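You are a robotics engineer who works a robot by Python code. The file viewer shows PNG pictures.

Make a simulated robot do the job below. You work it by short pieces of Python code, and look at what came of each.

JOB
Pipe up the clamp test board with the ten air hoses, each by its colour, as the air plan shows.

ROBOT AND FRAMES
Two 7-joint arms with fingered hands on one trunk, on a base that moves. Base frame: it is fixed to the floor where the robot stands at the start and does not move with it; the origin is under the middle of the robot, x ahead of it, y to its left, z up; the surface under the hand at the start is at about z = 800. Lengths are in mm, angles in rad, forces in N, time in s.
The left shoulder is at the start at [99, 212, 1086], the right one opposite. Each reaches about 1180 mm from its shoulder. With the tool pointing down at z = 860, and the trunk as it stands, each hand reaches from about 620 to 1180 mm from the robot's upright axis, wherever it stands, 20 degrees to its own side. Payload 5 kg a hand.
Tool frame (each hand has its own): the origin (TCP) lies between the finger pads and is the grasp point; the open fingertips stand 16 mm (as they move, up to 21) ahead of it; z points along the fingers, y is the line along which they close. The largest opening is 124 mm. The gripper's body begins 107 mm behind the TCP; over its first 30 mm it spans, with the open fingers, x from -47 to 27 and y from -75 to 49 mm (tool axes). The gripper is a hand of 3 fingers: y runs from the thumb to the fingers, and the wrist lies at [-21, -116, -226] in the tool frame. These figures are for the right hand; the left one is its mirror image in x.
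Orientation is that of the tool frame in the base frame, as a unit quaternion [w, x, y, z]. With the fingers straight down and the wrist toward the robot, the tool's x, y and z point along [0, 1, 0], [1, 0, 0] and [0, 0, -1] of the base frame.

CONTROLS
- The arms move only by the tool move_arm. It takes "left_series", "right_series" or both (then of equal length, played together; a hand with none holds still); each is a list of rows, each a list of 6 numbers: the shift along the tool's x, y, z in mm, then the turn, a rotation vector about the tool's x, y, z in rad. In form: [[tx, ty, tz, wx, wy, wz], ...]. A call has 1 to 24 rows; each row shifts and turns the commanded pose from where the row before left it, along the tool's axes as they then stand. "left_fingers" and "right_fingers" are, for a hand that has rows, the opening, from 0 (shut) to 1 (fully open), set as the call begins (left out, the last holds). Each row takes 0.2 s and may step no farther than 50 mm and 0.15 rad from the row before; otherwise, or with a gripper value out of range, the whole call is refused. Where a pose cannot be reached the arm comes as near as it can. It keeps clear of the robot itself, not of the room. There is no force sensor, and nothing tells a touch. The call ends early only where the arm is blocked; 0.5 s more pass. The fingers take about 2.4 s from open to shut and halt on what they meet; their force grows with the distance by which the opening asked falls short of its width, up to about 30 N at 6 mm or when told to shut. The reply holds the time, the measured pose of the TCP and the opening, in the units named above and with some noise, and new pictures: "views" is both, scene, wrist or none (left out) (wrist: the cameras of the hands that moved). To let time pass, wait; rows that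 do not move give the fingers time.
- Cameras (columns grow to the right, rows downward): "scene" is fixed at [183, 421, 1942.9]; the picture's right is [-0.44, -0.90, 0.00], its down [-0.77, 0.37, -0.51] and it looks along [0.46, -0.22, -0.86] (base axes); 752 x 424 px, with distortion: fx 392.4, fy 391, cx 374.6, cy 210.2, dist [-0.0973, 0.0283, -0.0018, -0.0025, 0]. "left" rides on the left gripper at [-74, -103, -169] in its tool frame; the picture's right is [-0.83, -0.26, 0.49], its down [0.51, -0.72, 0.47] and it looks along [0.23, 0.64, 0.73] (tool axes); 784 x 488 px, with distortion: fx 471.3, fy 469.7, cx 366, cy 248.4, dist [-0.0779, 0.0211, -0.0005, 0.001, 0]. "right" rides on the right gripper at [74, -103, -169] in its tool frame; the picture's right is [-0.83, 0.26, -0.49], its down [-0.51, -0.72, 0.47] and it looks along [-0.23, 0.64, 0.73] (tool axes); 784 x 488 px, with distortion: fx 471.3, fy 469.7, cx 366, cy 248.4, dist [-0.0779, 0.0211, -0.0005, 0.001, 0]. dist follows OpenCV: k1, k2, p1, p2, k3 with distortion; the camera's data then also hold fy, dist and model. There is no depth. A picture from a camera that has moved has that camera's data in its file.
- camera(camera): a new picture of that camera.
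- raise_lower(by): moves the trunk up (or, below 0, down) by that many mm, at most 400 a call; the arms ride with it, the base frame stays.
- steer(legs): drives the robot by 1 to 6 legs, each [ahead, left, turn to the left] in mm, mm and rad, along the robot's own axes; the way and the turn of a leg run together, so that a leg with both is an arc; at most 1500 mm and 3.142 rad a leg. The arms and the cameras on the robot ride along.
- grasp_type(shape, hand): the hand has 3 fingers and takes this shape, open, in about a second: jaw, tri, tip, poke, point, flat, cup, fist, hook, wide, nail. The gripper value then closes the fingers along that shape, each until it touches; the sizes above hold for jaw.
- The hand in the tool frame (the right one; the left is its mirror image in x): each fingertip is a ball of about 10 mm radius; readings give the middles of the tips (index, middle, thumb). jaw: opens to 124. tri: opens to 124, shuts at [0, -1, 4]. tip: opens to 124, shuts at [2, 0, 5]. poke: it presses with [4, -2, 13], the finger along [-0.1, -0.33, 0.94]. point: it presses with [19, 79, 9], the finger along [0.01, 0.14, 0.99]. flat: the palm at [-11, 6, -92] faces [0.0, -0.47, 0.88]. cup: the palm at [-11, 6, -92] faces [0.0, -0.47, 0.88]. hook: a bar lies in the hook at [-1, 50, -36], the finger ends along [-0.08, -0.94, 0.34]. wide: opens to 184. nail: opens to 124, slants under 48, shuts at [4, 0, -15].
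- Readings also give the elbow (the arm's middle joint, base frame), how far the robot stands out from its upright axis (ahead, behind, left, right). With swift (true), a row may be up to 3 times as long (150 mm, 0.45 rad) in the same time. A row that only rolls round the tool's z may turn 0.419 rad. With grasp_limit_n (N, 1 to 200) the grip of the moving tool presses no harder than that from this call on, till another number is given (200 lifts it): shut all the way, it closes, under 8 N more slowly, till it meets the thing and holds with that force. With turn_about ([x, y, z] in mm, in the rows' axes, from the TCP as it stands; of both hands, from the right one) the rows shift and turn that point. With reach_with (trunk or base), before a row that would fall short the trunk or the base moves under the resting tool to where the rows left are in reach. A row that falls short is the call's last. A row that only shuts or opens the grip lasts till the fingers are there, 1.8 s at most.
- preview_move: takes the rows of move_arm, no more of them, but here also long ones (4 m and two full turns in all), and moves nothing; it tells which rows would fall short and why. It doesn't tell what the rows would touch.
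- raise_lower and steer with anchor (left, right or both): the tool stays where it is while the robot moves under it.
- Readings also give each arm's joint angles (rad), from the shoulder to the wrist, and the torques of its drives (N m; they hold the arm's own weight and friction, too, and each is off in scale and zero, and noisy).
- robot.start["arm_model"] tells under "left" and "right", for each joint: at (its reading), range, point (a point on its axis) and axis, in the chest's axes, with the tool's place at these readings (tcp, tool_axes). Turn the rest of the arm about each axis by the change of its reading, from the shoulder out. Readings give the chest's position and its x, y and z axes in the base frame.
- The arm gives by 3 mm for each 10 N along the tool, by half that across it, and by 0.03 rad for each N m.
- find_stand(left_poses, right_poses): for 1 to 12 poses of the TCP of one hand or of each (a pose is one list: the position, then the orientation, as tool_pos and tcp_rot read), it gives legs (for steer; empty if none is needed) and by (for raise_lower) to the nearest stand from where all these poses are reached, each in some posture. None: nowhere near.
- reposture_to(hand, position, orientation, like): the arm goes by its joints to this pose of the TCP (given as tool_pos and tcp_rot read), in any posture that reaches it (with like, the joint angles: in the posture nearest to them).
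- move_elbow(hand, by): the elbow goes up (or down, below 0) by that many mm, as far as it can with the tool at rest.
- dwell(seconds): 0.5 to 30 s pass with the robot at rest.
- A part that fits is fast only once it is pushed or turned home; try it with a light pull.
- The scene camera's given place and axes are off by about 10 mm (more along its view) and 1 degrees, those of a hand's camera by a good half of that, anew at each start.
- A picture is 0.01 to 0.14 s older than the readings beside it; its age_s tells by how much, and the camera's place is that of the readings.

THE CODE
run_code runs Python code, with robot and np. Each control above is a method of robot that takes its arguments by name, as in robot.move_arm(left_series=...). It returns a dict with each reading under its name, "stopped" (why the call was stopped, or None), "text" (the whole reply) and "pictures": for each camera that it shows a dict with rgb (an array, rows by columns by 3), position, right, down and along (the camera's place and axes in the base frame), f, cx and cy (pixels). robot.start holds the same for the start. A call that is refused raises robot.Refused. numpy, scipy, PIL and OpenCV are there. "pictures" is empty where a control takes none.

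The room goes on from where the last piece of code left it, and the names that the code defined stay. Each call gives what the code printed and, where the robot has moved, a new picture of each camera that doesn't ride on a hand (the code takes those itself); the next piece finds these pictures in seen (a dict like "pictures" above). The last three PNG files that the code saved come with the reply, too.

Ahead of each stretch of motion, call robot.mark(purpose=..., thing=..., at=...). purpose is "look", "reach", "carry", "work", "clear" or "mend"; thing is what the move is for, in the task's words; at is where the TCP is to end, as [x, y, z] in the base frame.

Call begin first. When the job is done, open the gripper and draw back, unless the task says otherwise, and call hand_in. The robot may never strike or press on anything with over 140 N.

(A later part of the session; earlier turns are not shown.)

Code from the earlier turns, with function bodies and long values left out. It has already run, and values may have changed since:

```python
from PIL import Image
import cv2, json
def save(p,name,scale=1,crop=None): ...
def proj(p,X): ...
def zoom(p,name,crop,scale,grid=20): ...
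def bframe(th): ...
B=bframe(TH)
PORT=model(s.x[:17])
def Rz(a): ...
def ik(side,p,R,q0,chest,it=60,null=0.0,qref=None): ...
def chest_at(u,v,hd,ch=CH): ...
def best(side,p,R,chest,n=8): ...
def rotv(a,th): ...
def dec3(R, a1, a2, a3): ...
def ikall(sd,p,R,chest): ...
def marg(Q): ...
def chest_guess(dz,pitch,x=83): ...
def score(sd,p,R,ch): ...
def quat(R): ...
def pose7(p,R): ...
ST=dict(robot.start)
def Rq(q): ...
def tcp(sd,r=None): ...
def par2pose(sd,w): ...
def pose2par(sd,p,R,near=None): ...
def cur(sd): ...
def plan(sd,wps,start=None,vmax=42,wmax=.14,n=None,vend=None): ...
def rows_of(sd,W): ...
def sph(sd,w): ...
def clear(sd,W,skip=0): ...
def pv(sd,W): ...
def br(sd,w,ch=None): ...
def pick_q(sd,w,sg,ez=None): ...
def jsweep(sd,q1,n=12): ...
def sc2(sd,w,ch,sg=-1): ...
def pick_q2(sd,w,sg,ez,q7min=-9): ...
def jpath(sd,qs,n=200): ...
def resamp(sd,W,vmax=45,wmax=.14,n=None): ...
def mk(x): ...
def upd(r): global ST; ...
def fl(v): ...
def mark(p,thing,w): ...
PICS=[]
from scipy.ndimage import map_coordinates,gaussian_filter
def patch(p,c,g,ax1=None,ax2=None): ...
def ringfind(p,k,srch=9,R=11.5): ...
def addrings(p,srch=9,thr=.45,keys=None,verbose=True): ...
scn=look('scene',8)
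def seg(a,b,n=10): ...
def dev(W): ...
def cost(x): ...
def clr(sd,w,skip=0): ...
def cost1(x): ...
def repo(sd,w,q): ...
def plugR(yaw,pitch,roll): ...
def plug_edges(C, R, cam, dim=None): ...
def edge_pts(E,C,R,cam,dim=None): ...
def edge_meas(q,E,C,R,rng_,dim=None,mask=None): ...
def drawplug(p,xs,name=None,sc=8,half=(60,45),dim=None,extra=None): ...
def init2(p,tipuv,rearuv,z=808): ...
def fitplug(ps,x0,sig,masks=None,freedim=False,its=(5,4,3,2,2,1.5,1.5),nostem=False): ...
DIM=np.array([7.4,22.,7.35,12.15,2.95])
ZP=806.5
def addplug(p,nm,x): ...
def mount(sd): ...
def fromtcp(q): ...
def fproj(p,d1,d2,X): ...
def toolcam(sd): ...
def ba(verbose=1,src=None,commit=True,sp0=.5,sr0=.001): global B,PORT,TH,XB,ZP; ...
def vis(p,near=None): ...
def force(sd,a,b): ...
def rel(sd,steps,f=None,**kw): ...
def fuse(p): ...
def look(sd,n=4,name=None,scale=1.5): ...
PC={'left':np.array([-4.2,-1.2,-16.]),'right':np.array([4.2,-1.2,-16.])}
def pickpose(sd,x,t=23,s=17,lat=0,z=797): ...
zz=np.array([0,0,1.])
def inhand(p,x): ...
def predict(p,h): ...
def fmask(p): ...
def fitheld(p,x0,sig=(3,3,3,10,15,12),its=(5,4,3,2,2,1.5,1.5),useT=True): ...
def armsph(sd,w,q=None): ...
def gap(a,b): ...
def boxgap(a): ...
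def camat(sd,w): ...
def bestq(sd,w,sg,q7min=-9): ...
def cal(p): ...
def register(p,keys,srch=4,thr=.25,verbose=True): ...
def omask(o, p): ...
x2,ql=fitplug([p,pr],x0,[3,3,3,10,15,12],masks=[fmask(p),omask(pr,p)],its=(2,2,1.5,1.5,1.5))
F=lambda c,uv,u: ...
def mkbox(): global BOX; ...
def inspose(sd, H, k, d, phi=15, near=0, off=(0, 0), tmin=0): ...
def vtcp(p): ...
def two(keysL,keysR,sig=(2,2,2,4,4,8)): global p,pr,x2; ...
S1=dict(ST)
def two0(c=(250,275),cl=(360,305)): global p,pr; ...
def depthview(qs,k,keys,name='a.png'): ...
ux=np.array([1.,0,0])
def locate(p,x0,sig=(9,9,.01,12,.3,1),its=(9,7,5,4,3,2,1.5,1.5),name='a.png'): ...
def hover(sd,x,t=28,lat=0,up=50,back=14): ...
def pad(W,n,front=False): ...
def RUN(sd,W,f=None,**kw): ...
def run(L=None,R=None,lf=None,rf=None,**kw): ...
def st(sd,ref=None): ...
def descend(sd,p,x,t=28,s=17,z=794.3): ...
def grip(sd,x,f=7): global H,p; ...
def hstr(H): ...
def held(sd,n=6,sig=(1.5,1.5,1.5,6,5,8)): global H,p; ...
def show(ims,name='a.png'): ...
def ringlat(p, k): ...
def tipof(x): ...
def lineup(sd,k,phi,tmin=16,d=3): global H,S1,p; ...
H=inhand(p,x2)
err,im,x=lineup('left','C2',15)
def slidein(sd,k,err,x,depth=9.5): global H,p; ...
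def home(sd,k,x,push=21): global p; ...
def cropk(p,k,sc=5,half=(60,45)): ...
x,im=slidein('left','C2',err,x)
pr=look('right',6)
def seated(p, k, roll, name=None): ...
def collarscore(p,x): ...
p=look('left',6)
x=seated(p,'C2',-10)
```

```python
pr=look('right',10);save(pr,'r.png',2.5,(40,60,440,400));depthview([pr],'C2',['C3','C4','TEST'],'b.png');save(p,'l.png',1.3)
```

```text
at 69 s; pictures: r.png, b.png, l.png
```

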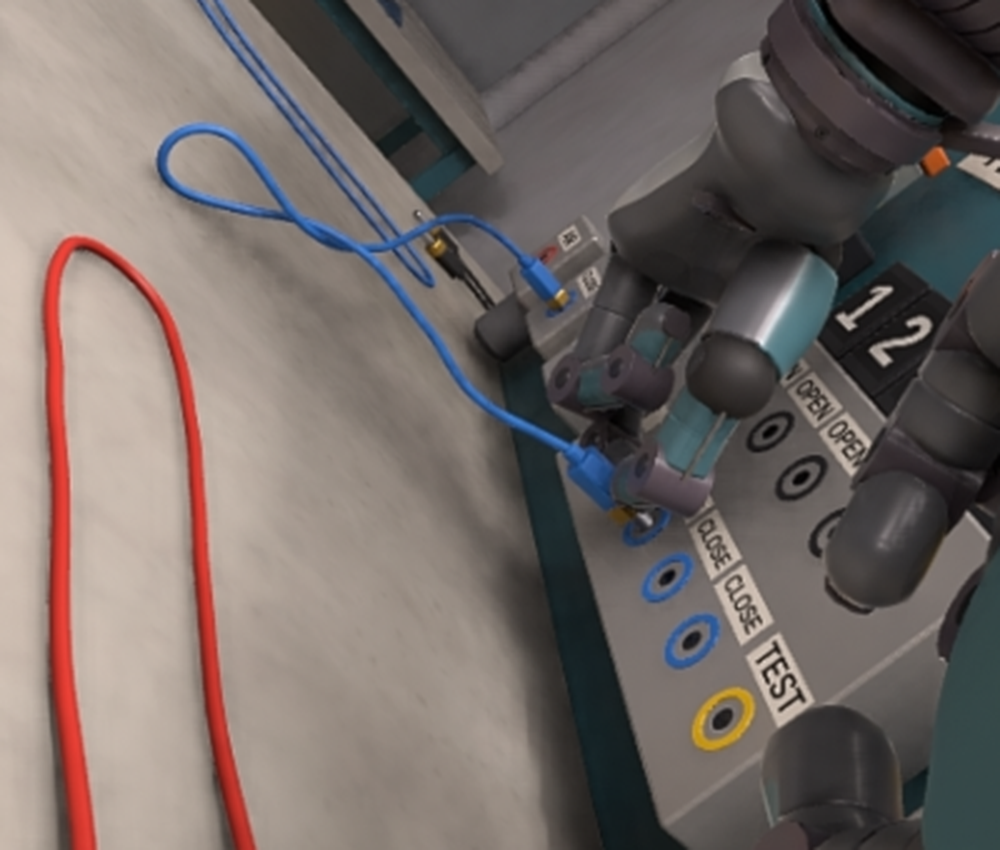

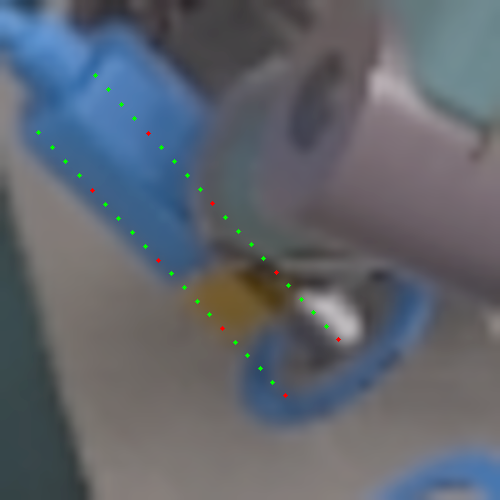

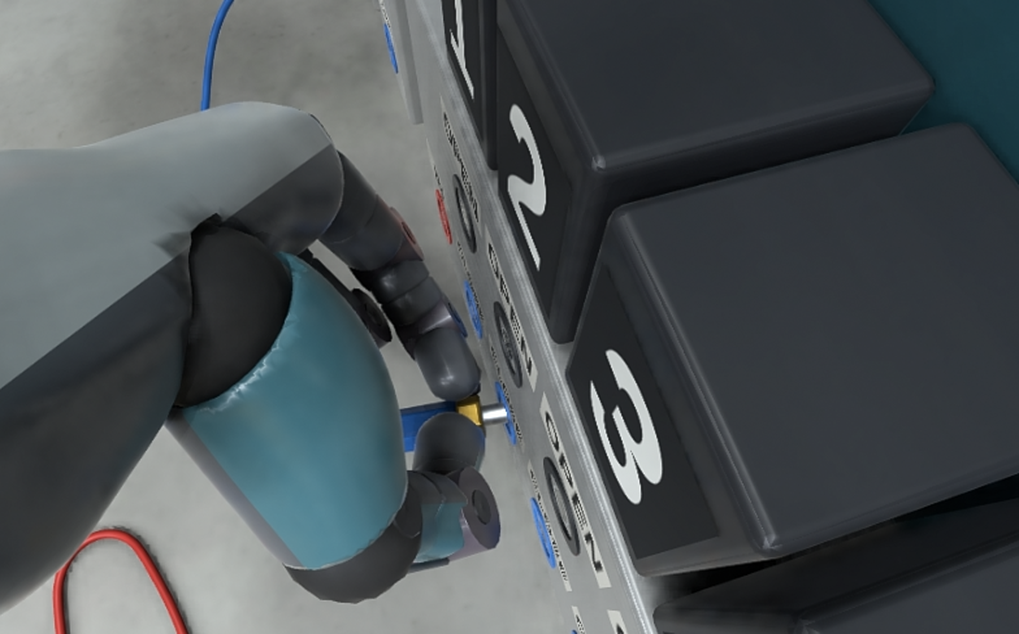

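```python
mark('mend','blue hose plug into valve 2 CLOSE',cur('left')+[2,-2.5,0,0,0,0])
rel('left',[[0,-1.3,-.3],[.5,-1.3,-.3],[1,0,0]]);st('left',S1)
p=look('left',6);pr=look('right',8);depthview([pr],'C2',['C3','C4','TEST'],'b.png');show([cropk(p,'C2',7)])
```

```text
left [ 870.1 -133.5  865.5    0.6   24.2   15.3] open 2.0 tips [[-6.8, 10.7, -13.0], [-0.9, -15.7, -16.6]] q [ 2.21  0.46 -2.13  1.48 -1.8   1.45  0.07] elb [ 622.  182. 1281.] t 70.1 F [-7.6  3.3 -1.4]
at 70 s; pictures: scene, b.png, a.png
```

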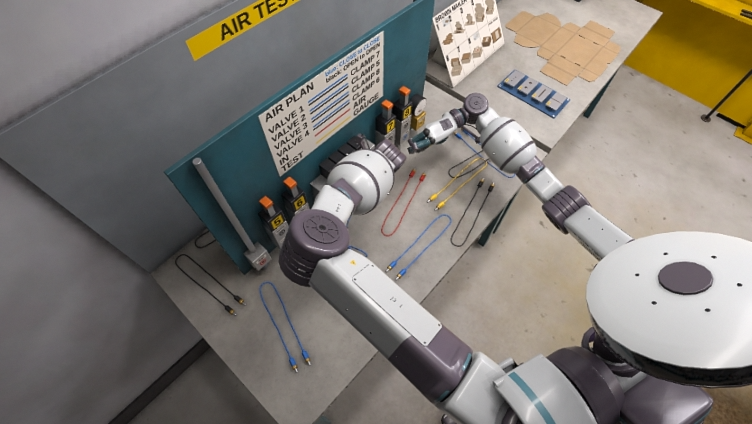

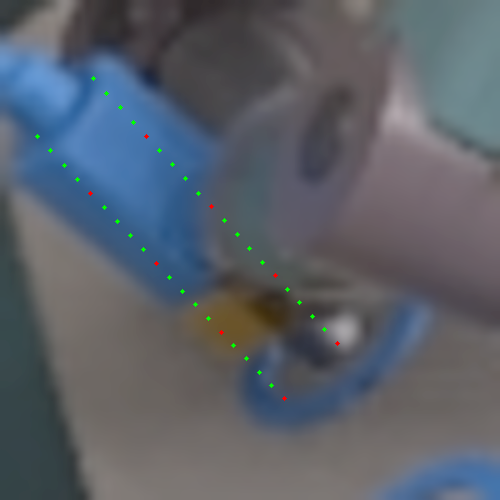

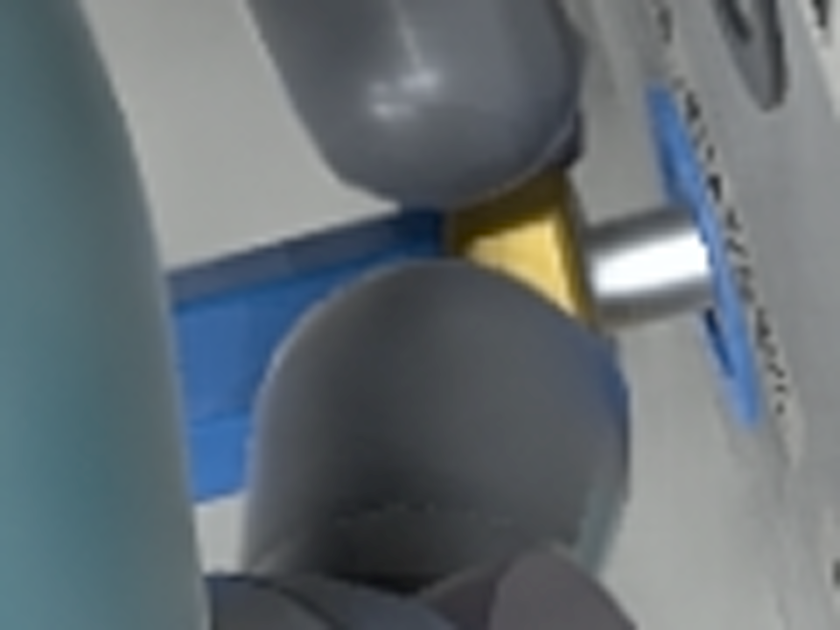

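```python
rel('left',[[0,0,1.3],[.3,0,1.2],[.7,0,0]]);st('left',S1)
p=look('left',6);pr=look('right',8);depthview([pr],'C2',['C3','C4','TEST'],'b.png');show([cropk(p,'C2',7)])
```

```text
left [ 870.  -134.4  868.2    0.6   24.1   15.3] open 1.9 tips [[-6.0, 11.0, -13.1], [-1.5, -15.4, -16.0]] q [ 2.21  0.46 -2.13  1.48 -1.8   1.45  0.06] elb [ 622.  182. 1281.] t 70.8 F [-10.6   3.7  -1.7]
at 71 s; pictures: scene, b.png, a.png
```

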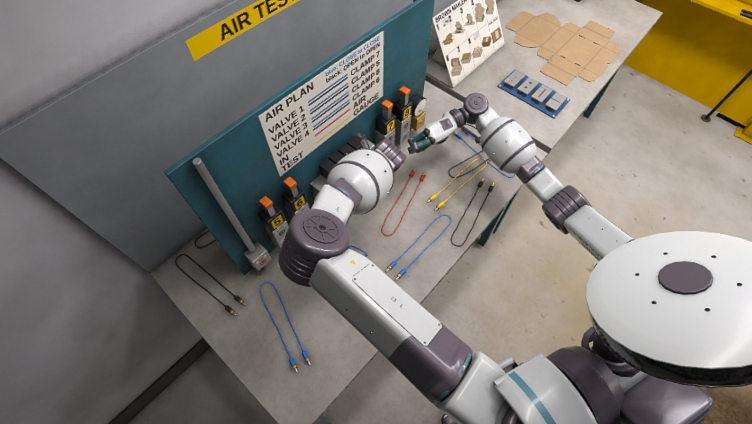

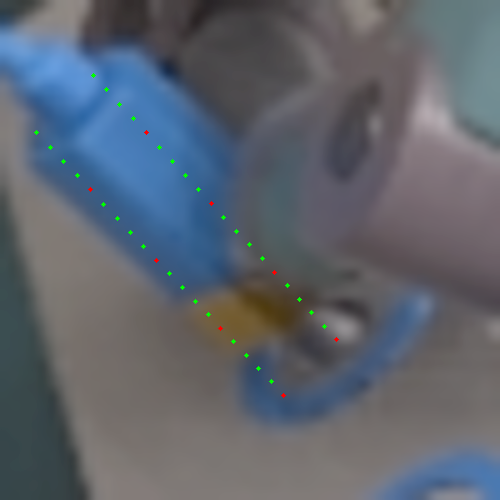

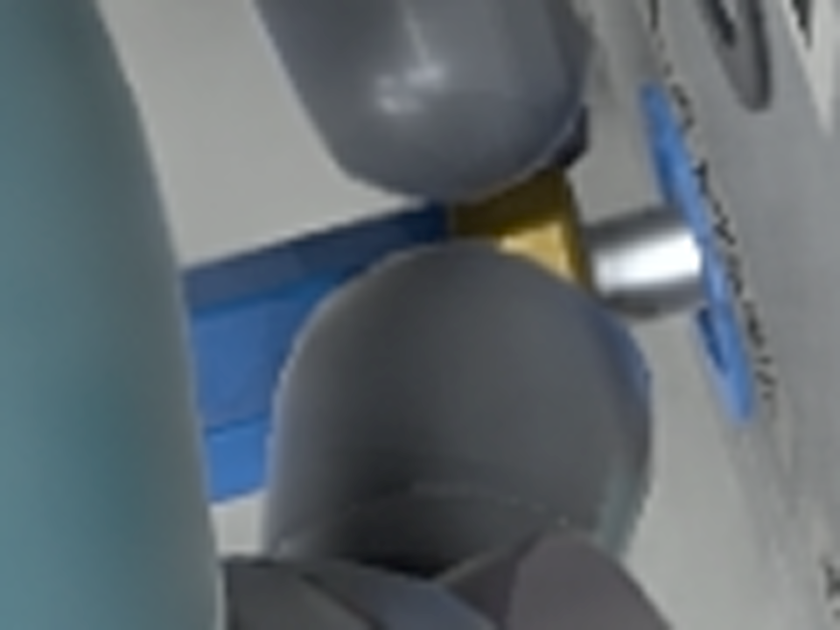

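```python
mark('work','blue hose plug into valve 2 CLOSE',cur('left')+[-16,0,-6,0,0,0])
P2=B.T@PORT['C2'];o,_,_=ringlat(p,'C2');print(B.T@o)
x=np.r_[P2[0]-7+2.5,P2[1]+(B.T@o)[1]-.8,P2[2],0,0,0]
ims=home('left','C2',x,24);pr=look('right',8);show(ims);depthview([pr],'C2',['C3','C4','TEST'],'b.png')
```

```text
[ 0.    -0.24  -0.068]
shift [-27.5  -5.7  -8.5]
left [ 860.1 -140.   861.3    0.6   24.2   15.3] open 6.2 tips [[-6.2, 12.1, -15.6], [3.6, -13.2, -19.6]] q [ 2.2   0.45 -2.12  1.49 -1.81  1.45  0.09] elb [ 626.  178. 1274.] t 75.8 F [-27.6   4.1  -0.9]
at 76 s; pictures: scene, a.png, b.png
```

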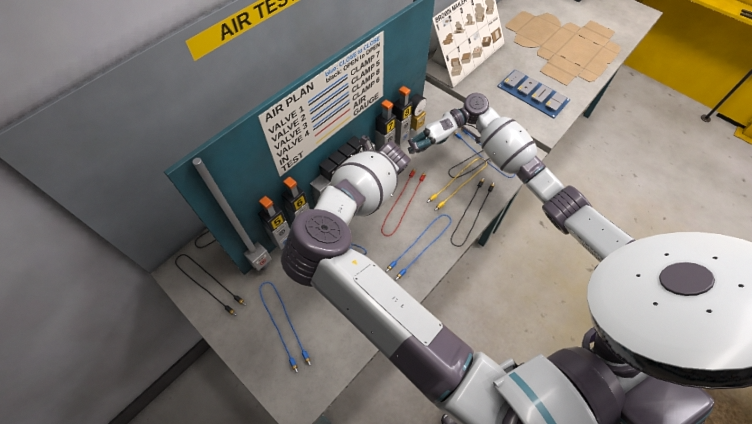

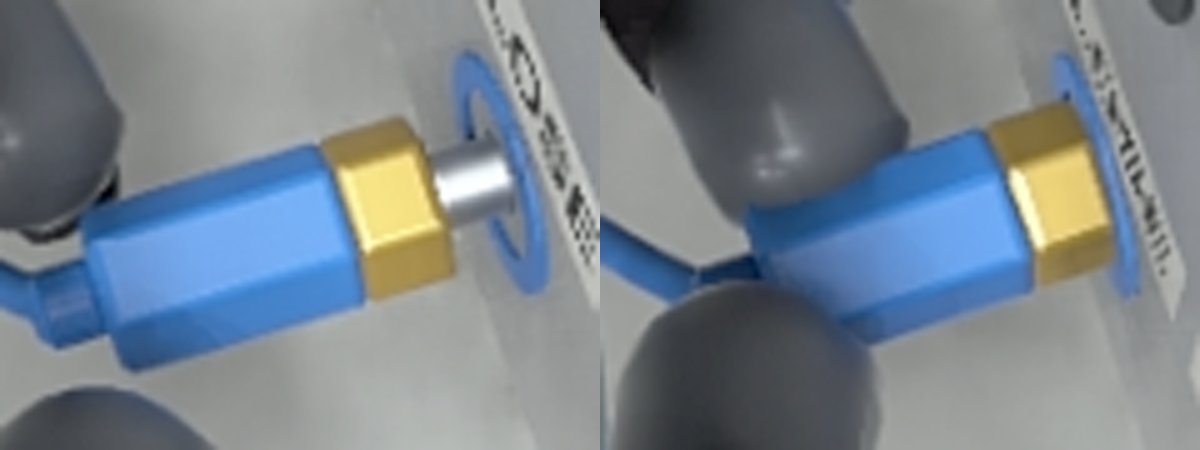

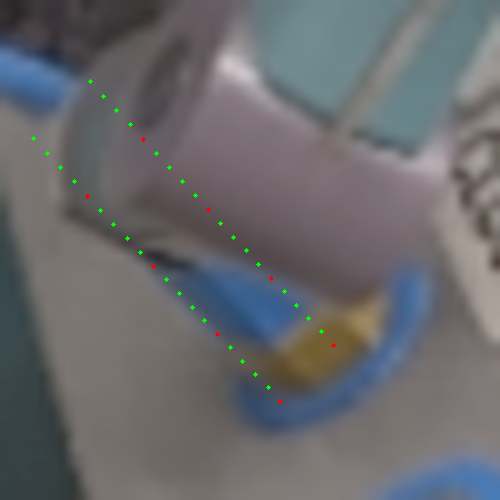

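```python
def letgo(sd,thing):
    mark('clear',thing,cur(sd)+[-30,0,40,0,0,0]);rel(sd,[-6*ux,-5*ux],.19)
def away(sd):
    w=cur(sd);w[3]=(w[3]+180)%360-180;zt=B.T@tcp(sd)[1][:,2];return w,w+np.r_[-48*zt,0,0,0]
def scenelook(crop=(150,90,560,400),s=3,name='s.png'):
    global scn
    scn=look('scene',8);zoom(scn,name,crop,s,20)
ba(1);mkbox()
xr=init2(PICS[[i for i,q in enumerate(PICS) if q['side']=='right'][0]],(146,311),(106,314),ZP);pr0=[q for q in PICS if q['side']=='right'][0];xr=locate(pr0,xr,name=None)
letgo('left','blue hose plug in valve 2 CLOSE');w,wa=away('left');wh=hover('left',xr,26)
W=plan('left',[wa,[790,-280,930,-45,25,5],wh+[0,0,25,0,0,0],wh],start=w,vmax=35)
WR=plan('right',[[720,-520,980,140,0,-15],[610,-600,1010,95,25,0]]);n=max(len(W),len(WR))-1;W=plan('left',[wa,[790,-280,930,-45,25,5],wh+[0,0,25,0,0,0],wh],start=w,vmax=35,n=n+3);WR=pad(WR,n+3)
print(len(W),clear('left',W,2),clear('right',WR),min(gap(sph('left',a),sph('right',b)) for a,b in zip(W,WR)))
print(robot.preview_move(left_series=rows_of('left',W),right_series=rows_of('right',WR))['text'])
```

```text
th 21.52 [ 883.6  874.3  934.3  -96.8   40.1  128.    42.9 -356.2 -441.1  220.9 -534.   874.3  874.5   -0.    -0.3   -0.1] zp 805.4 sd [0.3 0.5 0.9 0.7]
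[(array([ -3.6,   2.5, -14.3]), array([-0.9,  0.2, -8.6])), (array([-1. ,  6.4, -3.4]), array([10.1, -0.6,  2.9])), (array([ 0.4,  3.5, -4.4]), array([-3.3, -9.4, -6.4]))] cost 94.1 320
plug [ 793.3 -387.   805.4  -70.1   -0.1   -0.5] (0.3, 60, 73)
17 (np.float64(19.3), 'row', 0, 'sph', 2, 'box', 2) (np.float64(71.8), 'row', 0, 'sph', 5, 'box', 14) 104.62725805647287
every row is in reach
left fingertips at the last pose, as now bent (base frame): [[878.0, -31.0, 859.0], [834.0, -24.0, 891.0], [841.0, -61.0, 861.0]]
right fingertips at the last pose, as now bent (base frame): [[808.0, -326.0, 1026.0], [800.0, -368.0, 1056.0], [769.0, -348.0, 1026.0]]
at 77 s; pictures: scene
```

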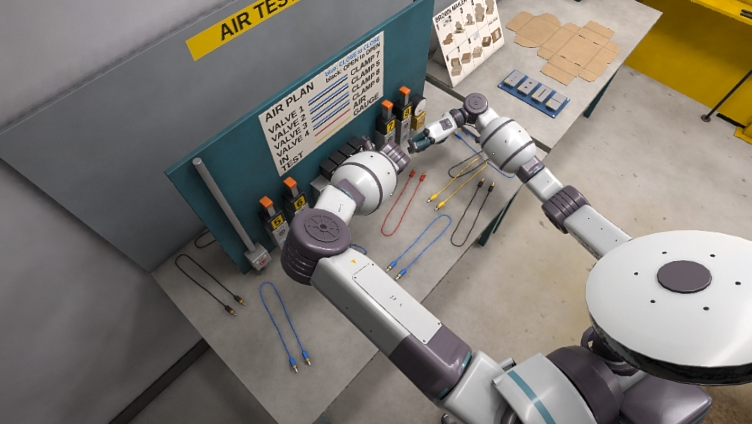

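```python
mark('reach','red hose, first plug (to AIR)',wh)
run(W,WR);st('left');st('right')
p=look('left',name='l.png',scale=1.2);xr=locate(p,xr,name=None);drawplug(p,[xr],'a.png',5,(70,50))
```

```text
left [ 783.6 -361.2  845.3  -70.4   25.8    0.4] open 23.7 tips [[-5.0, 22.4, -14.5], [-3.3, -22.8, -15.9]] q [ 2.23  0.24 -2.23  1.58 -2.29  1.04 -0.52] elb [ 613.   77. 1291.] t 80.4
right [ 611.  -600.1 1012.3   94.8   25.     0. ] open 24.4 tips [[5.0, 21.5, -15.6], [3.1, -23.4, -16.3]] q [ 1.35  0.9  -0.52  1.52  1.56 -1.35  0.02] elb [  94. -658. 1054.] t 80.4
plug [ 792.3 -389.2  805.4  -71.8    0.     0.2] (0.27, 40, 73)
at 80 s; pictures: scene, l.png, a.png
```

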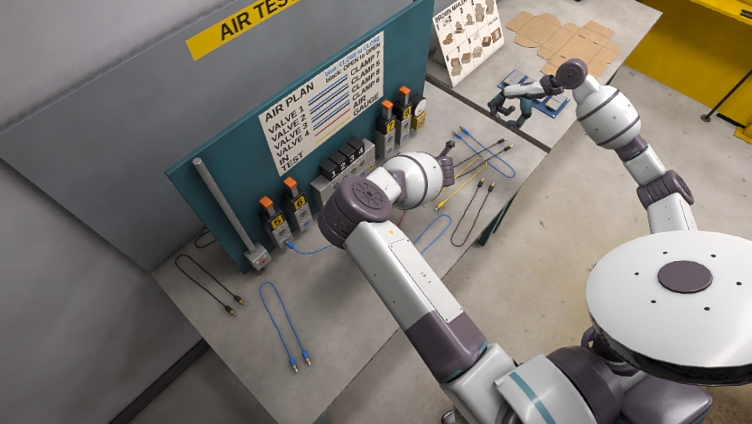

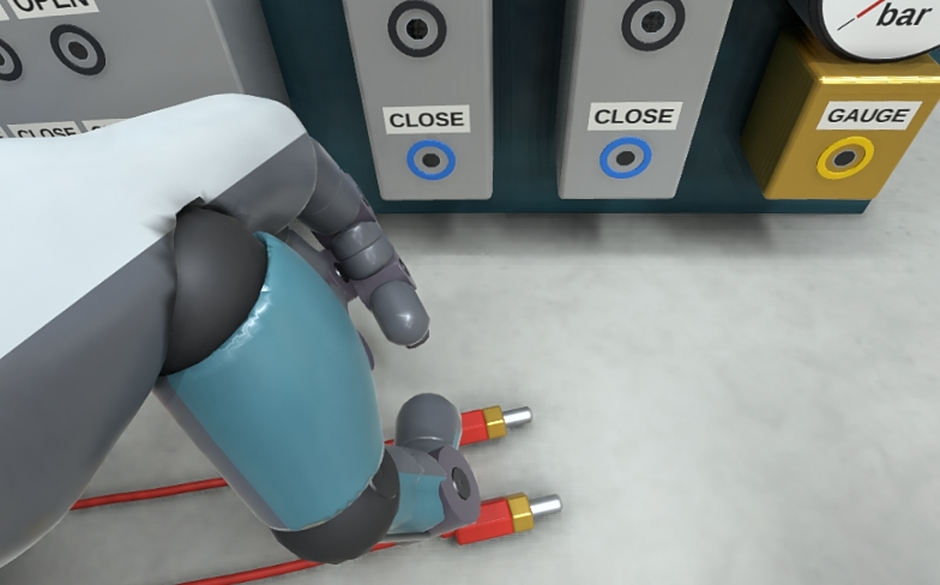

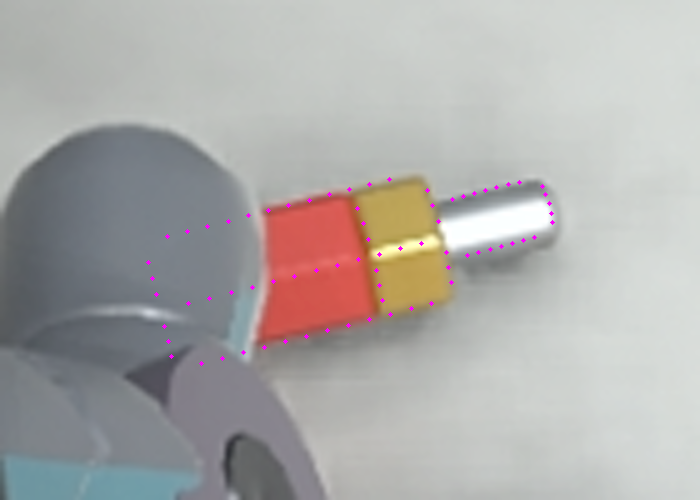

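```python
addrings(p,4,.1,['C7','C8','GAUGE','O7','O8','O4']);ba(1);mkbox();xr=locate(p,xr,name=None,its=(3,2,1.5))
def slidepick(sd,p,x,sgn,t=26,s=19,z=794.5):
    # sgn +1: slide the plug to its own left, -1: to its right
    w0=vis(p,x[3]);P_=lambda lat,zz_,dy=0:pickpose(sd,x+[0,0,0,0,0,0],t,s=s,lat=sgn*lat,z=zz_)+[0,0,0,sgn*dy,0,0]
    W=plan(sd,[P_(1.5,826),P_(2.5,804)],start=w0,vend=6);W=np.vstack([W,P_(8,802,1),P_(13,799.5,2),P_(18,796.5,3),P_(20,z,4)])
    print('clear',clear(sd,W[-1:],4));RUN(sd,W);st(sd,p['st']);q=look(sd)
    l=np.array([-np.sin(np.radians(x[3])),np.cos(np.radians(x[3])),0]);x0=x.copy();x0[:3]+=l*sgn*22;x0[3]+=sgn*4
    x1=locate(q,x0,(4,4,.01,7,.3,1),name=None);d=pickpose(sd,x1,t)-vis(q,x1[3]);a=np.radians(x1[3]);print('off along %.1f lat %.1f yaw %.1f'%(d[0]*np.cos(a)+d[1]*np.sin(a),-d[0]*np.sin(a)+d[1]*np.cos(a),d[3]))
    return q,x1,drawplug(q,[x1],sc=5,half=(60,45))
def grip(sd,x,f=9):
    global H,p
    rel(sd,[[0,0,0]]*4,0,grasp_limit_n=f);st(sd);p=look(sd)
    xx,ql=fitplug([p],np.r_[x[:2],ZP,x[3],0,0],[3,3,.3,6,1,5],masks=[fmask(p)],its=(7,6,5,4,3,2,1.5,1.5));H=inhand(p,xx);print('gripped',xx.round(1),ql,hstr(H));return drawplug(p,[xx],sc=5,half=(60,45))
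def held(sd,n=6,sig=(1.5,1.5,1.2,6,4,8),keys=None):
    global H,p
    p=look(sd,n)
    if keys: register(p,keys,4,.2)
    x0=predict(p,H);x,ql=fitheld(p,x0,sig);h=inhand(p,x);print('held',x.round(1),ql,hstr(h));return x,drawplug(p,[x],sc=5,half=(60,45))
mark('reach','red hose, first plug (to AIR)',pickpose('left',xr,26,lat=20,z=794.5))
p,x,i0=slidepick('left',p,xr,1);show([i0])
```

```text
left C7(0.4,0.5|0.02) C8(0.4,0.4|0.02) GAUGE(0.3,0.5|0.03) O7(0.5,0.6|0.04) O4(-0.4,0.6|0.03)
th 21.52 [ 883.5  874.3  934.2  -96.8   40.1  128.    42.9 -356.5 -441.3  220.9 -534.1  874.3  874.4    0.1   -0.1    0. ] zp 805.4 sd [0.3 0.4 0.8 0.7]
[(array([ -3.6,   2.6, -14.6]), array([-0.9,  0.1, -8.6])), (array([-1.1,  6.4, -3.4]), array([10.1, -1.1,  2.6])), (array([ 0.4,  3.5, -4.5]), array([-3.3, -9.4, -6.2]))] cost 97.2 336
plug [ 792.3 -389.1  805.4  -71.9    0.     0.2] (0.26, 39, 73)
clear (np.float64(5.9), 'row', 0, 'sph', 5, 'box', 0)
left [ 809.2 -367.   794.6  -67.9   26.1    0.3] open 25.0 tips [[-4.8, 22.3, -15.4], [-3.7, -20.6, -16.9]] q [ 2.11  0.22 -2.18  1.46 -2.35  1.05 -0.55] elb [ 612.   68. 1229.] t 82.2 F [ 3.1 -1.3  0.9]
plug [ 812.6 -382.5  805.4  -67.4   -0.    -1.1] (0.34, 49, 73)
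off along 2.0 lat -2.0 yaw 0.4
at 82 s; pictures: scene, a.png
```

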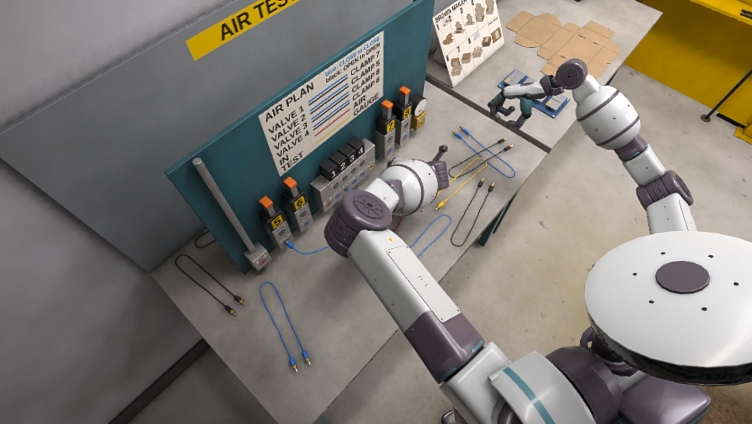

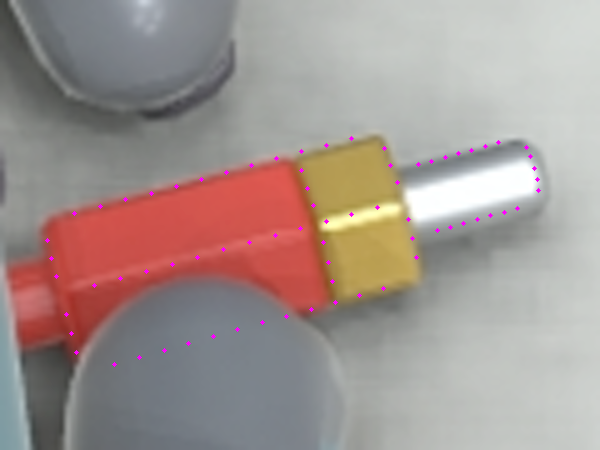

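```python
def lift(sd):
    global H
    rel(sd,[7*zz,8*zz,10*zz]);st(sd);x,im=held(sd);h=inhand(p,x)
    if np.linalg.norm(h[0]-H[0])>5 or ST[sd+'_opening']<2.5: show([im]);raise RuntimeError('grip doubtful')
    H=h;return im
def carry(sd,k,via,phi=18,near=0,d=15,keys=None,vmax=38):
    global H
    wi=inspose(sd,H,k,d,phi,near=near,tmin=18);W=plan(sd,list(via)+[wi+[-55,0,12,0,0,-3],wi],start=np.r_[cur(sd)[:3],(cur(sd)[3]-via[0][3]+180)%360-180+via[0][3],cur(sd)[4:]],vmax=vmax,wmax=.148)
    t=pv(sd,np.vstack([W,inspose(sd,H,k,-10,phi,near=near,tmin=18)]));c=clear(sd,W[2:],4);o='left' if sd=='right' else 'right';g=min(gap(sph(sd,w),armsph(o,cur(o),np.array(ST[o+'_joint angles']))) for w in W);print(len(W),c,round(g),t.split('\n')[0])
    if not t.startswith('every') or c[0]<5 or g<20: raise RuntimeError('path')
    RUN(sd,W);st(sd);x,im=held(sd,keys=keys);H=inhand(p,x);print('tip',tipof(x).round(1),'port',(B.T@PORT[k]).round(1));return x,im
i1=grip('left',x)
mark('carry','red hose, first plug, to AIR',inspose('left',H,'AIR',15,18))
i2=lift('left');w=cur('left')
x,i3=carry('left','AIR',[w+[-15,15,70,10,0,0],[760,-50,940,-30,26,8]],keys=['AIR','O5']);show([i1,i2,i3]);save(p,'l.png',1.1)
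```

```text
left [ 808.6 -367.6  794.3  -67.9   26.2   -0.4] open 9.6 tips [[-6.2, 12.9, -14.6], [-2.3, -16.6, -17.8]] q [ 2.11  0.22 -2.18  1.46 -2.36  1.06 -0.53] elb [ 614.   68. 1229.] t 84.0
gripped [ 811.9 -382.5  805.5  -69.    -0.2    6.6] (0.28, 42, 73) H [-18.9  -1.7  -3.1] t 26.4 yaw -1.2
left [ 807.4 -367.5  820.3  -67.7   26.3   -0.4] open 5.8 tips [[-6.3, 12.8, -14.2], [-2.6, -16.3, -17.3]] q [ 2.14  0.23 -2.17  1.49 -2.33  1.08 -0.55] elb [ 618.   70. 1244.] t 85.1
held [ 812.3 -383.3  829.5  -70.1    3.7    6.3] {'med': 0.25, 'inl': 58, 'n': 73, 'd': array([15.7, 17.6]), 'sd': array([0.3, 0.2, 0.5, 0.9, 1.4, 0.7])} H [-18.5  -1.8  -1.2] t 22.6 yaw -2.3
20 (np.float64(37.5), 'row', 0, 'sph', 4, 'box', 2) 178 every row is in reach
left [839.9 220.  867.2   2.3  21.6  17.9] open 4.2 tips [[-5.7, 10.7, -14.1], [-2.8, -15.7, -17.2]] q [ 2.26  1.19 -2.14  1.86 -2.05  1.39 -0.2 ] elb [ 494.  499. 1256.] t 89.3
no rings
held [855.6 222.3 875.8   4.5   2.  -28. ] {'med': 0.47, 'inl': 40, 'n': 68, 'd': array([14.1, 16.3]), 'sd': array([0.1, 0.1, 0.5, 0.4, 1.3, 1.3])} H [-19.   -1.4  -2.6] t 19.0 yaw 1.4
tip [867.7 223.3 876.2] port [883.6 220.9 874.3]
at 89 s; pictures: scene, a.png, l.png
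```

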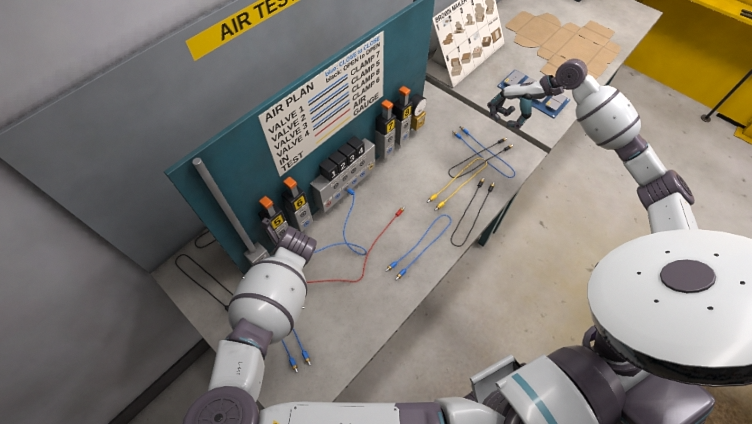

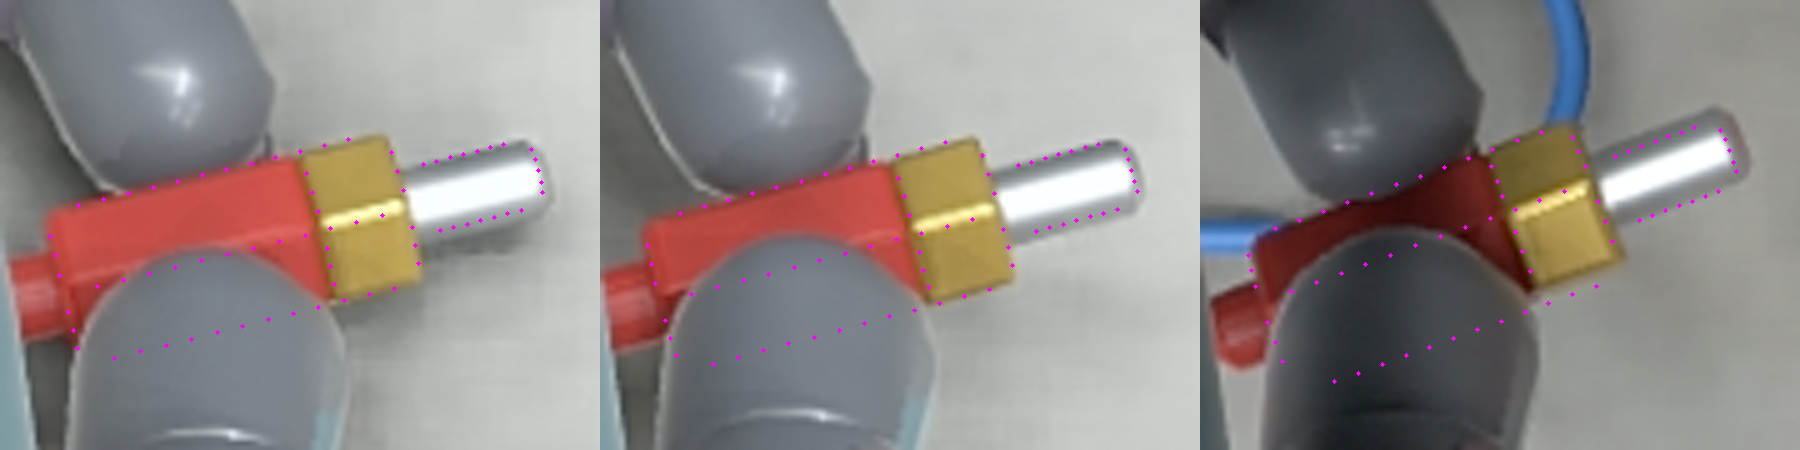

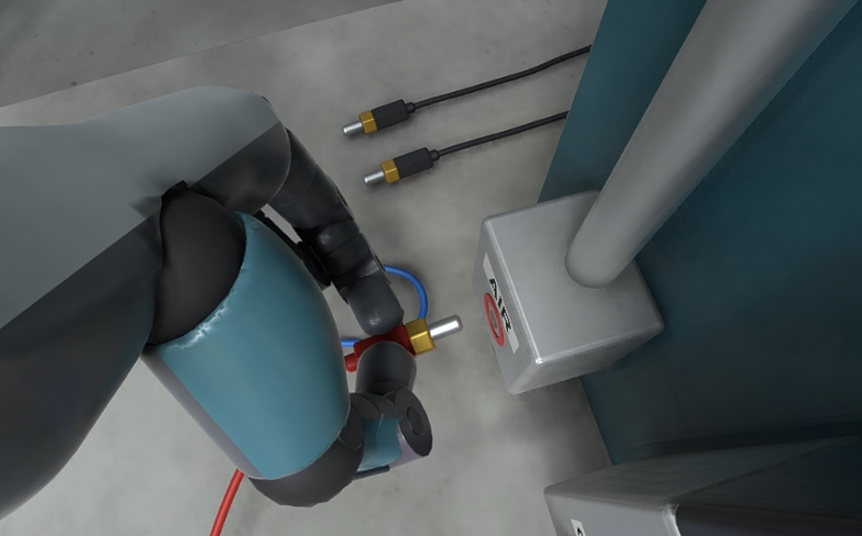

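```python
def edges2(C,R,cam):
    Rr_,Lb,Lc,Ls,rs=DIM;c=R.T@(cam-C);E=[]
    nrm=[np.array([0,np.cos(a),np.sin(a)]) for a in np.radians(30+60*np.arange(6))];cv_=[(c-n*Rr_*.866+[10,0,0])@n/np.linalg.norm(c) for n in nrm]
    fv=c[0]>0;rv=c[0]<-(Lb+Lc);cp=np.array([0,c[1],c[2]]);cp/=np.linalg.norm(cp);sdv=np.cross([1,0,0],cp)
    V=[np.array([0,np.cos(a),np.sin(a)])*Rr_ for a in np.radians(60*np.arange(7))]
    for i in range(6):
        a,b=cv_[i],cv_[i-1]
        if (a>0)!=(b>0): E+=[('L',i,s) for s in np.r_[.05,.1,.15,.2,np.arange(.3,.97,.07)]]
        for s in np.arange(.15,.9,.14):
            y=(V[i]+(V[i+1]-V[i])*s)@sdv
            if abs(a)<.3: continue
            if a>0: E.append(('M',i,s))
            if (a>0)!=fv and (abs(y)>rs+.6 or not fv): E.append(('F',i,s))
            if (a>0)!=rv and abs(y)>4: E.append(('R',i,s))
    E+=[('S',sg,s) for sg in(-1,1) for s in np.arange(.3,.86,.14)]
    return E
def feat(q):
    if 'h' not in q:
        I=gaussian_filter(q['rgb'].astype(np.float32),(.45,.45,0));m=I.mean(2,keepdims=True)+12
        q['h']=np.concatenate([(I[...,:1]-I[...,1:2])/m,(I[...,2:]-I[...,1:2])/m,np.sqrt(m)/14],2)
    return q['h']
def meas2(q,h,E,C,R,rg,mask):
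    X,T=edge_pts(E,C,R,q['position']);u=proj(q,X);t=proj(q,X+T*.5)-u;t/=np.linalg.norm(t,axis=1)[:,None];n=np.c_[-t[:,1],t[:,0]]
    o=np.arange(-rg-.75,rg+.76,.25);S_=u[:,None]+o[None,:,None]*n[:,None]
    v=sum(np.stack([map_coordinates(h[...,j],[S_[...,1]+t[:,1:2]*dd,S_[...,0]+t[:,0:1]*dd],order=1,mode='nearest') for j in range(3)],-1) for dd in(-.8,0,.8))/3
    g=np.linalg.norm(v[:,6:]-v[:,:-6],axis=2);o=o[3:-3];gw=g*np.exp(-(o/rg)**2/2);i=gw.argmax(1);gm=g[np.arange(len(g)),i]
    w=np.clip(g-.6*gm[:,None],0,None)*(np.abs(o[None]-o[i][:,None])<1.5);off=(w*o).sum(1)/(w.sum(1)+1e-9)
    ok=(gm>.04)&~mask[np.clip(u[:,1].round().astype(int),0,487),np.clip(u[:,0].round().astype(int),0,783)]
    return u+off[:,None]*n,n,ok,np.minimum(g[:,len(o)//2],.35)*ok
def fit2(p,xs,x00,sig,useT=True,its=(4,3,2.5,2,1.5,1.5)):
    q=cal(p);h=feat(p);x=np.array(xs,float);sig=np.array(sig,float);mask=fmask(p);pp,RR=vtcp(p);T=pp+np.array(p['st'][p['side']+'_fingertips'])@RR.T
    def dists(y):
        a=plugR(*y[3:6])[:,0];return [np.linalg.norm(np.cross(T[i]-B@y[:3],a)) for i in(0,2)]
    for rg in its:
        C=B@x[:3];R=plugR(*x[3:6]);E=edges2(C,R,q['position']);m,n,ok,g=meas2(q,h,E,C,R,rg,mask);wt=np.array([.3 if e[0]=='S' else 1 for e in E])
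        def res(y):
            d=dists(y);return np.r_[((proj(q,edge_pts(E,B@y[:3],plugR(*y[3:6]),q['position'])[0])-m)*n).sum(1)*ok,(d[1]-d[0]-2.1)/.6*useT,(d[0]-14.8)/.8*useT]
        r0=res(x);J=np.array([(res(x+np.eye(6)[i]*.05)-r0)/.05 for i in range(6)]).T;dx=np.zeros(6)
        for k in range(8):
            r=r0+J@dx;w=np.r_[wt/(1+(r[:-2]/(max(.45,rg*.3)))**2)/.5**2,1,1];Hs=J.T@(J*w[:,None])+np.diag(sig**-2.);dx=np.linalg.solve(Hs,-J.T@(w*r0)-(x-x00)/sig**2)
        x+=dx
    r=res(x);sc_=(wt*g/.35*np.exp(-r[:-2]**2/2/.6**2)).sum()/(wt*~mask[np.clip(m[:,1].round().astype(int),0,487),np.clip(m[:,0].round().astype(int),0,783)]).sum()
    return x,dict(sc=round(float(sc_),2),med=round(float(np.median(np.abs(r[:-2][ok]))),2),d=np.round(dists(x),1),sd=np.sqrt(np.diag(np.linalg.inv(Hs)))[[2,4]].round(1))
def fitheld2(p,x0,sig=(2,2,1.5,7,8,12),verbose=False,useT=True):
    out=[]
    for dy,dp in [(0,0),(5,0),(-5,0),(0,10),(6,10),(-5,10),(10,5)]:
        xs=np.array(x0,float);a0=plugR(*xs[3:6])[:,0];xs[3]+=dy;xs[4]+=dp;xs[:3]+=B.T@(plugR(*xs[3:6])[:,0]-a0)*17
        out.append(fit2(p,xs,np.array(x0,float),sig,useT))
        if verbose: print('  ',out[-1][0].round(1),out[-1][1])
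    return max(out,key=lambda o:o[1]['sc'])
def draw2(p,x,sc=5,half=(60,45),extra=None):
    global plug_edges
    old=plug_edges;plug_edges=lambda C,R,cam,dim=None:edges2(C,R,cam)+[('T',0,s) for s in(-1,-.5,0,.5,1)]
    try: return drawplug(p,[x],sc=sc,half=half,extra=extra)
    finally: plug_edges=old
byt=lambda t,sd='left':[q for q in PICS if q['side']==sd and abs(q['st']['time']-t)<.06][-1]
pA1=byt(40.5);pA2=byt(65.8);pA3=byt(27.5);pA4=byt(84.0);ims=[]
for q,xt,lab in [(pA1,np.array([848,130.5,876,4.4,0,-18.3]),'truth z876 pitch7.4'),(pA2,np.array([854.4,-137.6,875.1,0,0,-8.3]),'truth 875.1, 2'),(pA4,np.array([811.9,-382.5,805.5,-69,0,6]),'truth 805.5, 0'),(p,np.array([855.6,222.3,875.8,4.5,2,-22]),'now')]:
    xt=xt.copy()
    if q is pA1: xt[:2]=(B.T@bframe(np.radians(21.43))@xt[:3])[:2]
    xx,ql=fitheld2(q,xt,verbose=q is p);print(lab,xx.round(1),ql,hstr(inhand(q,xx)));ims.append(draw2(q,xx,6,(60,40)))
Image.fromarray(np.vstack([np.hstack(ims[:2]),np.hstack(ims[2:])])).save('a.png')
```

```text
truth z876 pitch7.4 [847.9 129.  876.    3.7   8.6 -16.1] {'sc': 0.79, 'med': 0.16, 'd': array([14.5, 16.8]), 'sd': array([0.6, 0.8])} H [-16.7  -1.6  -4.6] t 12.5 yaw 0.8
truth 875.1, 2 [ 854.6 -139.6  875.5    0.6    8.2  -10.4] {'sc': 0.75, 'med': 0.28, 'd': array([15.1, 17.1]), 'sd': array([0.6, 0.8])} H [-16.7  -3.6  -1.2] t 18.2 yaw -4.7
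truth 805.5, 0 [ 810.7 -383.2  807.2  -74.4    5.5    5.7] {'sc': 0.81, 'med': 0.18, 'd': array([14.8, 16.9]), 'sd': array([0.5, 0.7])} H [-19.9  -3.1  -4.6] t 20.6 yaw -6.4
   [855.8 222.5 878.1   4.1   8.1 -17.3] {'sc': 0.8, 'med': 0.17, 'd': array([13.8, 16.3]), 'sd': array([0.5, 0.7])}
   [855.9 222.3 877.6   4.    8.2 -21.8] {'sc': 0.68, 'med': 0.15, 'd': array([14. , 16.5]), 'sd': array([0.6, 0.7])}
   [855.9 222.3 877.6   4.    8.2 -21.7] {'sc': 0.68, 'med': 0.15, 'd': array([14. , 16.5]), 'sd': array([0.5, 0.6])}
   [855.8 222.5 878.1   4.1   8.1 -17.3] {'sc': 0.8, 'med': 0.16, 'd': array([13.8, 16.3]), 'sd': array([0.5, 0.7])}
   [855.9 222.3 877.6   4.    8.2 -21.8] {'sc': 0.68, 'med': 0.15, 'd': array([14. , 16.5]), 'sd': array([0.6, 0.7])}
   [855.9 222.3 877.6   4.    8.2 -21.8] {'sc': 0.68, 'med': 0.15, 'd': array([14. , 16.5]), 'sd': array([0.6, 0.7])}
   [855.9 222.3 877.6   4.    8.2 -21.8] {'sc': 0.68, 'med': 0.15, 'd': array([14. , 16.5]), 'sd': array([0.6, 0.7])}
now [855.8 222.5 878.1   4.1   8.1 -17.3] {'sc': 0.8, 'med': 0.17, 'd': array([13.8, 16.3]), 'sd': array([0.5, 0.7])} H [-20.   -2.   -4.6] t 13.4 yaw -0.8
at 89 s; pictures: a.png
```

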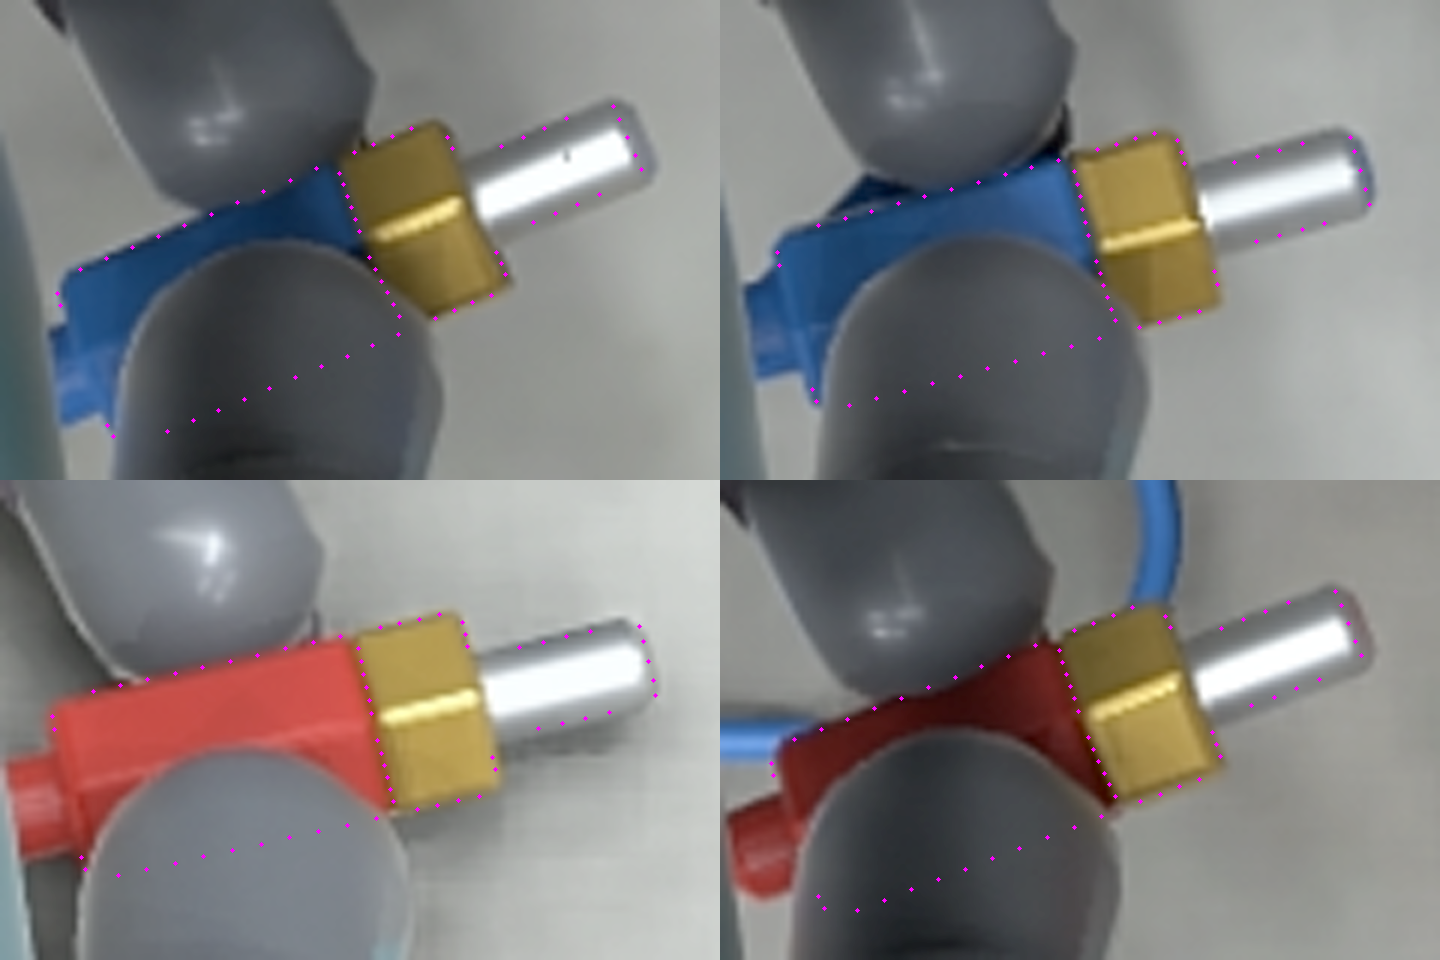

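```python
def fitmean(p,x0):
    xa_,qa=fitheld2(p,x0);xb_,qb=fitheld(p,xa_-[0,0,.5,0,3,0],(1.5,1.5,1.5,5,6,3),its=(2,1.5,1.5,1.5))
    x=(xa_+xb_)/2;x[5]=xa_[5];return x,'z/pitch %.1f/%.1f, %.1f/%.1f sc %.2f d %s'%(xa_[2],xa_[4],xb_[2],xb_[4],qa['sc'],qa['d'])
def held(sd,n=6,keys=None):
    global H,p
    p=look(sd,n)
    if keys: register(p,keys,4,.2)
    x,ql=fitmean(p,predict(p,H));print('held',x.round(1),ql,hstr(inhand(p,x)));return x,draw2(p,x)
for q,xt in [(pA1,[847.9,129,876,3.7,4,-16]),(pA2,[854.6,-139,875.5,2,3,-10]),(pA4,[811,-383,806,-70,0,6])]: print(*fitmean(q,np.array(xt,float)))
x,ql=fitmean(p,np.array([855.6,222.3,876.8,4.5,4,-18]));print(x,ql);H=inhand(p,x);print(hstr(H))
def lineup(sd,k,phi,tmin=18,d=3):
    global H,p,S1
    w0=vis(p,0);wi=inspose(sd,H,k,d,phi,tmin=tmin);c=clear(sd,[wi+[11,0,0,0,0,0]],2);print('clear',c)
    if c[0]<1: raise RuntimeError('clearance')
    RUN(sd,plan(sd,[wi-[5,0,0,0,0,0],wi],start=w0,vend=4));S1=dict(ST);st(sd)
    p=look(sd,6);x0=predict(p,H);x,ql=fit2(p,x0,x0,(1,1,.4,2,.3,4),useT=False,its=(3,2,1.5,1.5))
    o,sc_,ln=ringlat(p,k);err=B.T@(PORT[k]+o)-tipof(x);print('ring',(B.T@o).round(1),sc_,ln,'tip',tipof(x).round(1),'pred',tipof(x0).round(1),'to go',err.round(1),ql['sc'])
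    a=np.radians(np.arange(0,360,20));ex=np.vstack([PORT[k]+o+11*(np.outer(np.cos(a),B[:,1])+np.outer(np.sin(a),B[:,2])),PORT[k]+o])
    return err,draw2(p,x,5,(75,45),ex),x
mark('work','red hose plug into AIR',inspose('left',H,'AIR',-8,18))
err,im,x=lineup('left','AIR',18);show([im])
```

```text
[848.011 129.261 875.504   4.64    6.316 -16.003] z/pitch 876.0/8.6, 875.0/4.0 sc 0.79 d [14.5 16.8]
[ 854.738 -139.631  875.316    0.277    6.727  -10.458] z/pitch 875.6/8.3, 875.0/5.1 sc 0.76 d [15.1 17. ]
[ 811.208 -383.011  806.569  -72.555    3.704    5.668] z/pitch 807.3/5.5, 805.9/1.9 sc 0.81 d [14.8 16.9]
[855.903 222.512 877.801   4.716   6.988 -21.056] z/pitch 877.9/8.2, 877.7/5.8 sc 0.82 d [14.  16.3]
H [-20.   -1.8  -4.3] t 14.2 yaw 0.1
clear (np.float64(15.3), 'row', 0, 'sph', 13, 'box', 10)
left [850.9 218.9 862.8   0.3  18.1  18. ] open 5.0 tips [[-5.7, 10.7, -14.1], [-2.8, -15.7, -17.2]] q [ 2.26  1.17 -2.13  1.79 -1.99  1.37 -0.32] elb [ 500.  491. 1258.] t 90.0
ring [-0.   1.3  0.3] 0.27 21.25 tip [880.6 221.1 874.4] pred [880.9 221.1 874.4] to go [2.9 1.1 0.2] 0.77
at 90 s; pictures: scene, a.png
```

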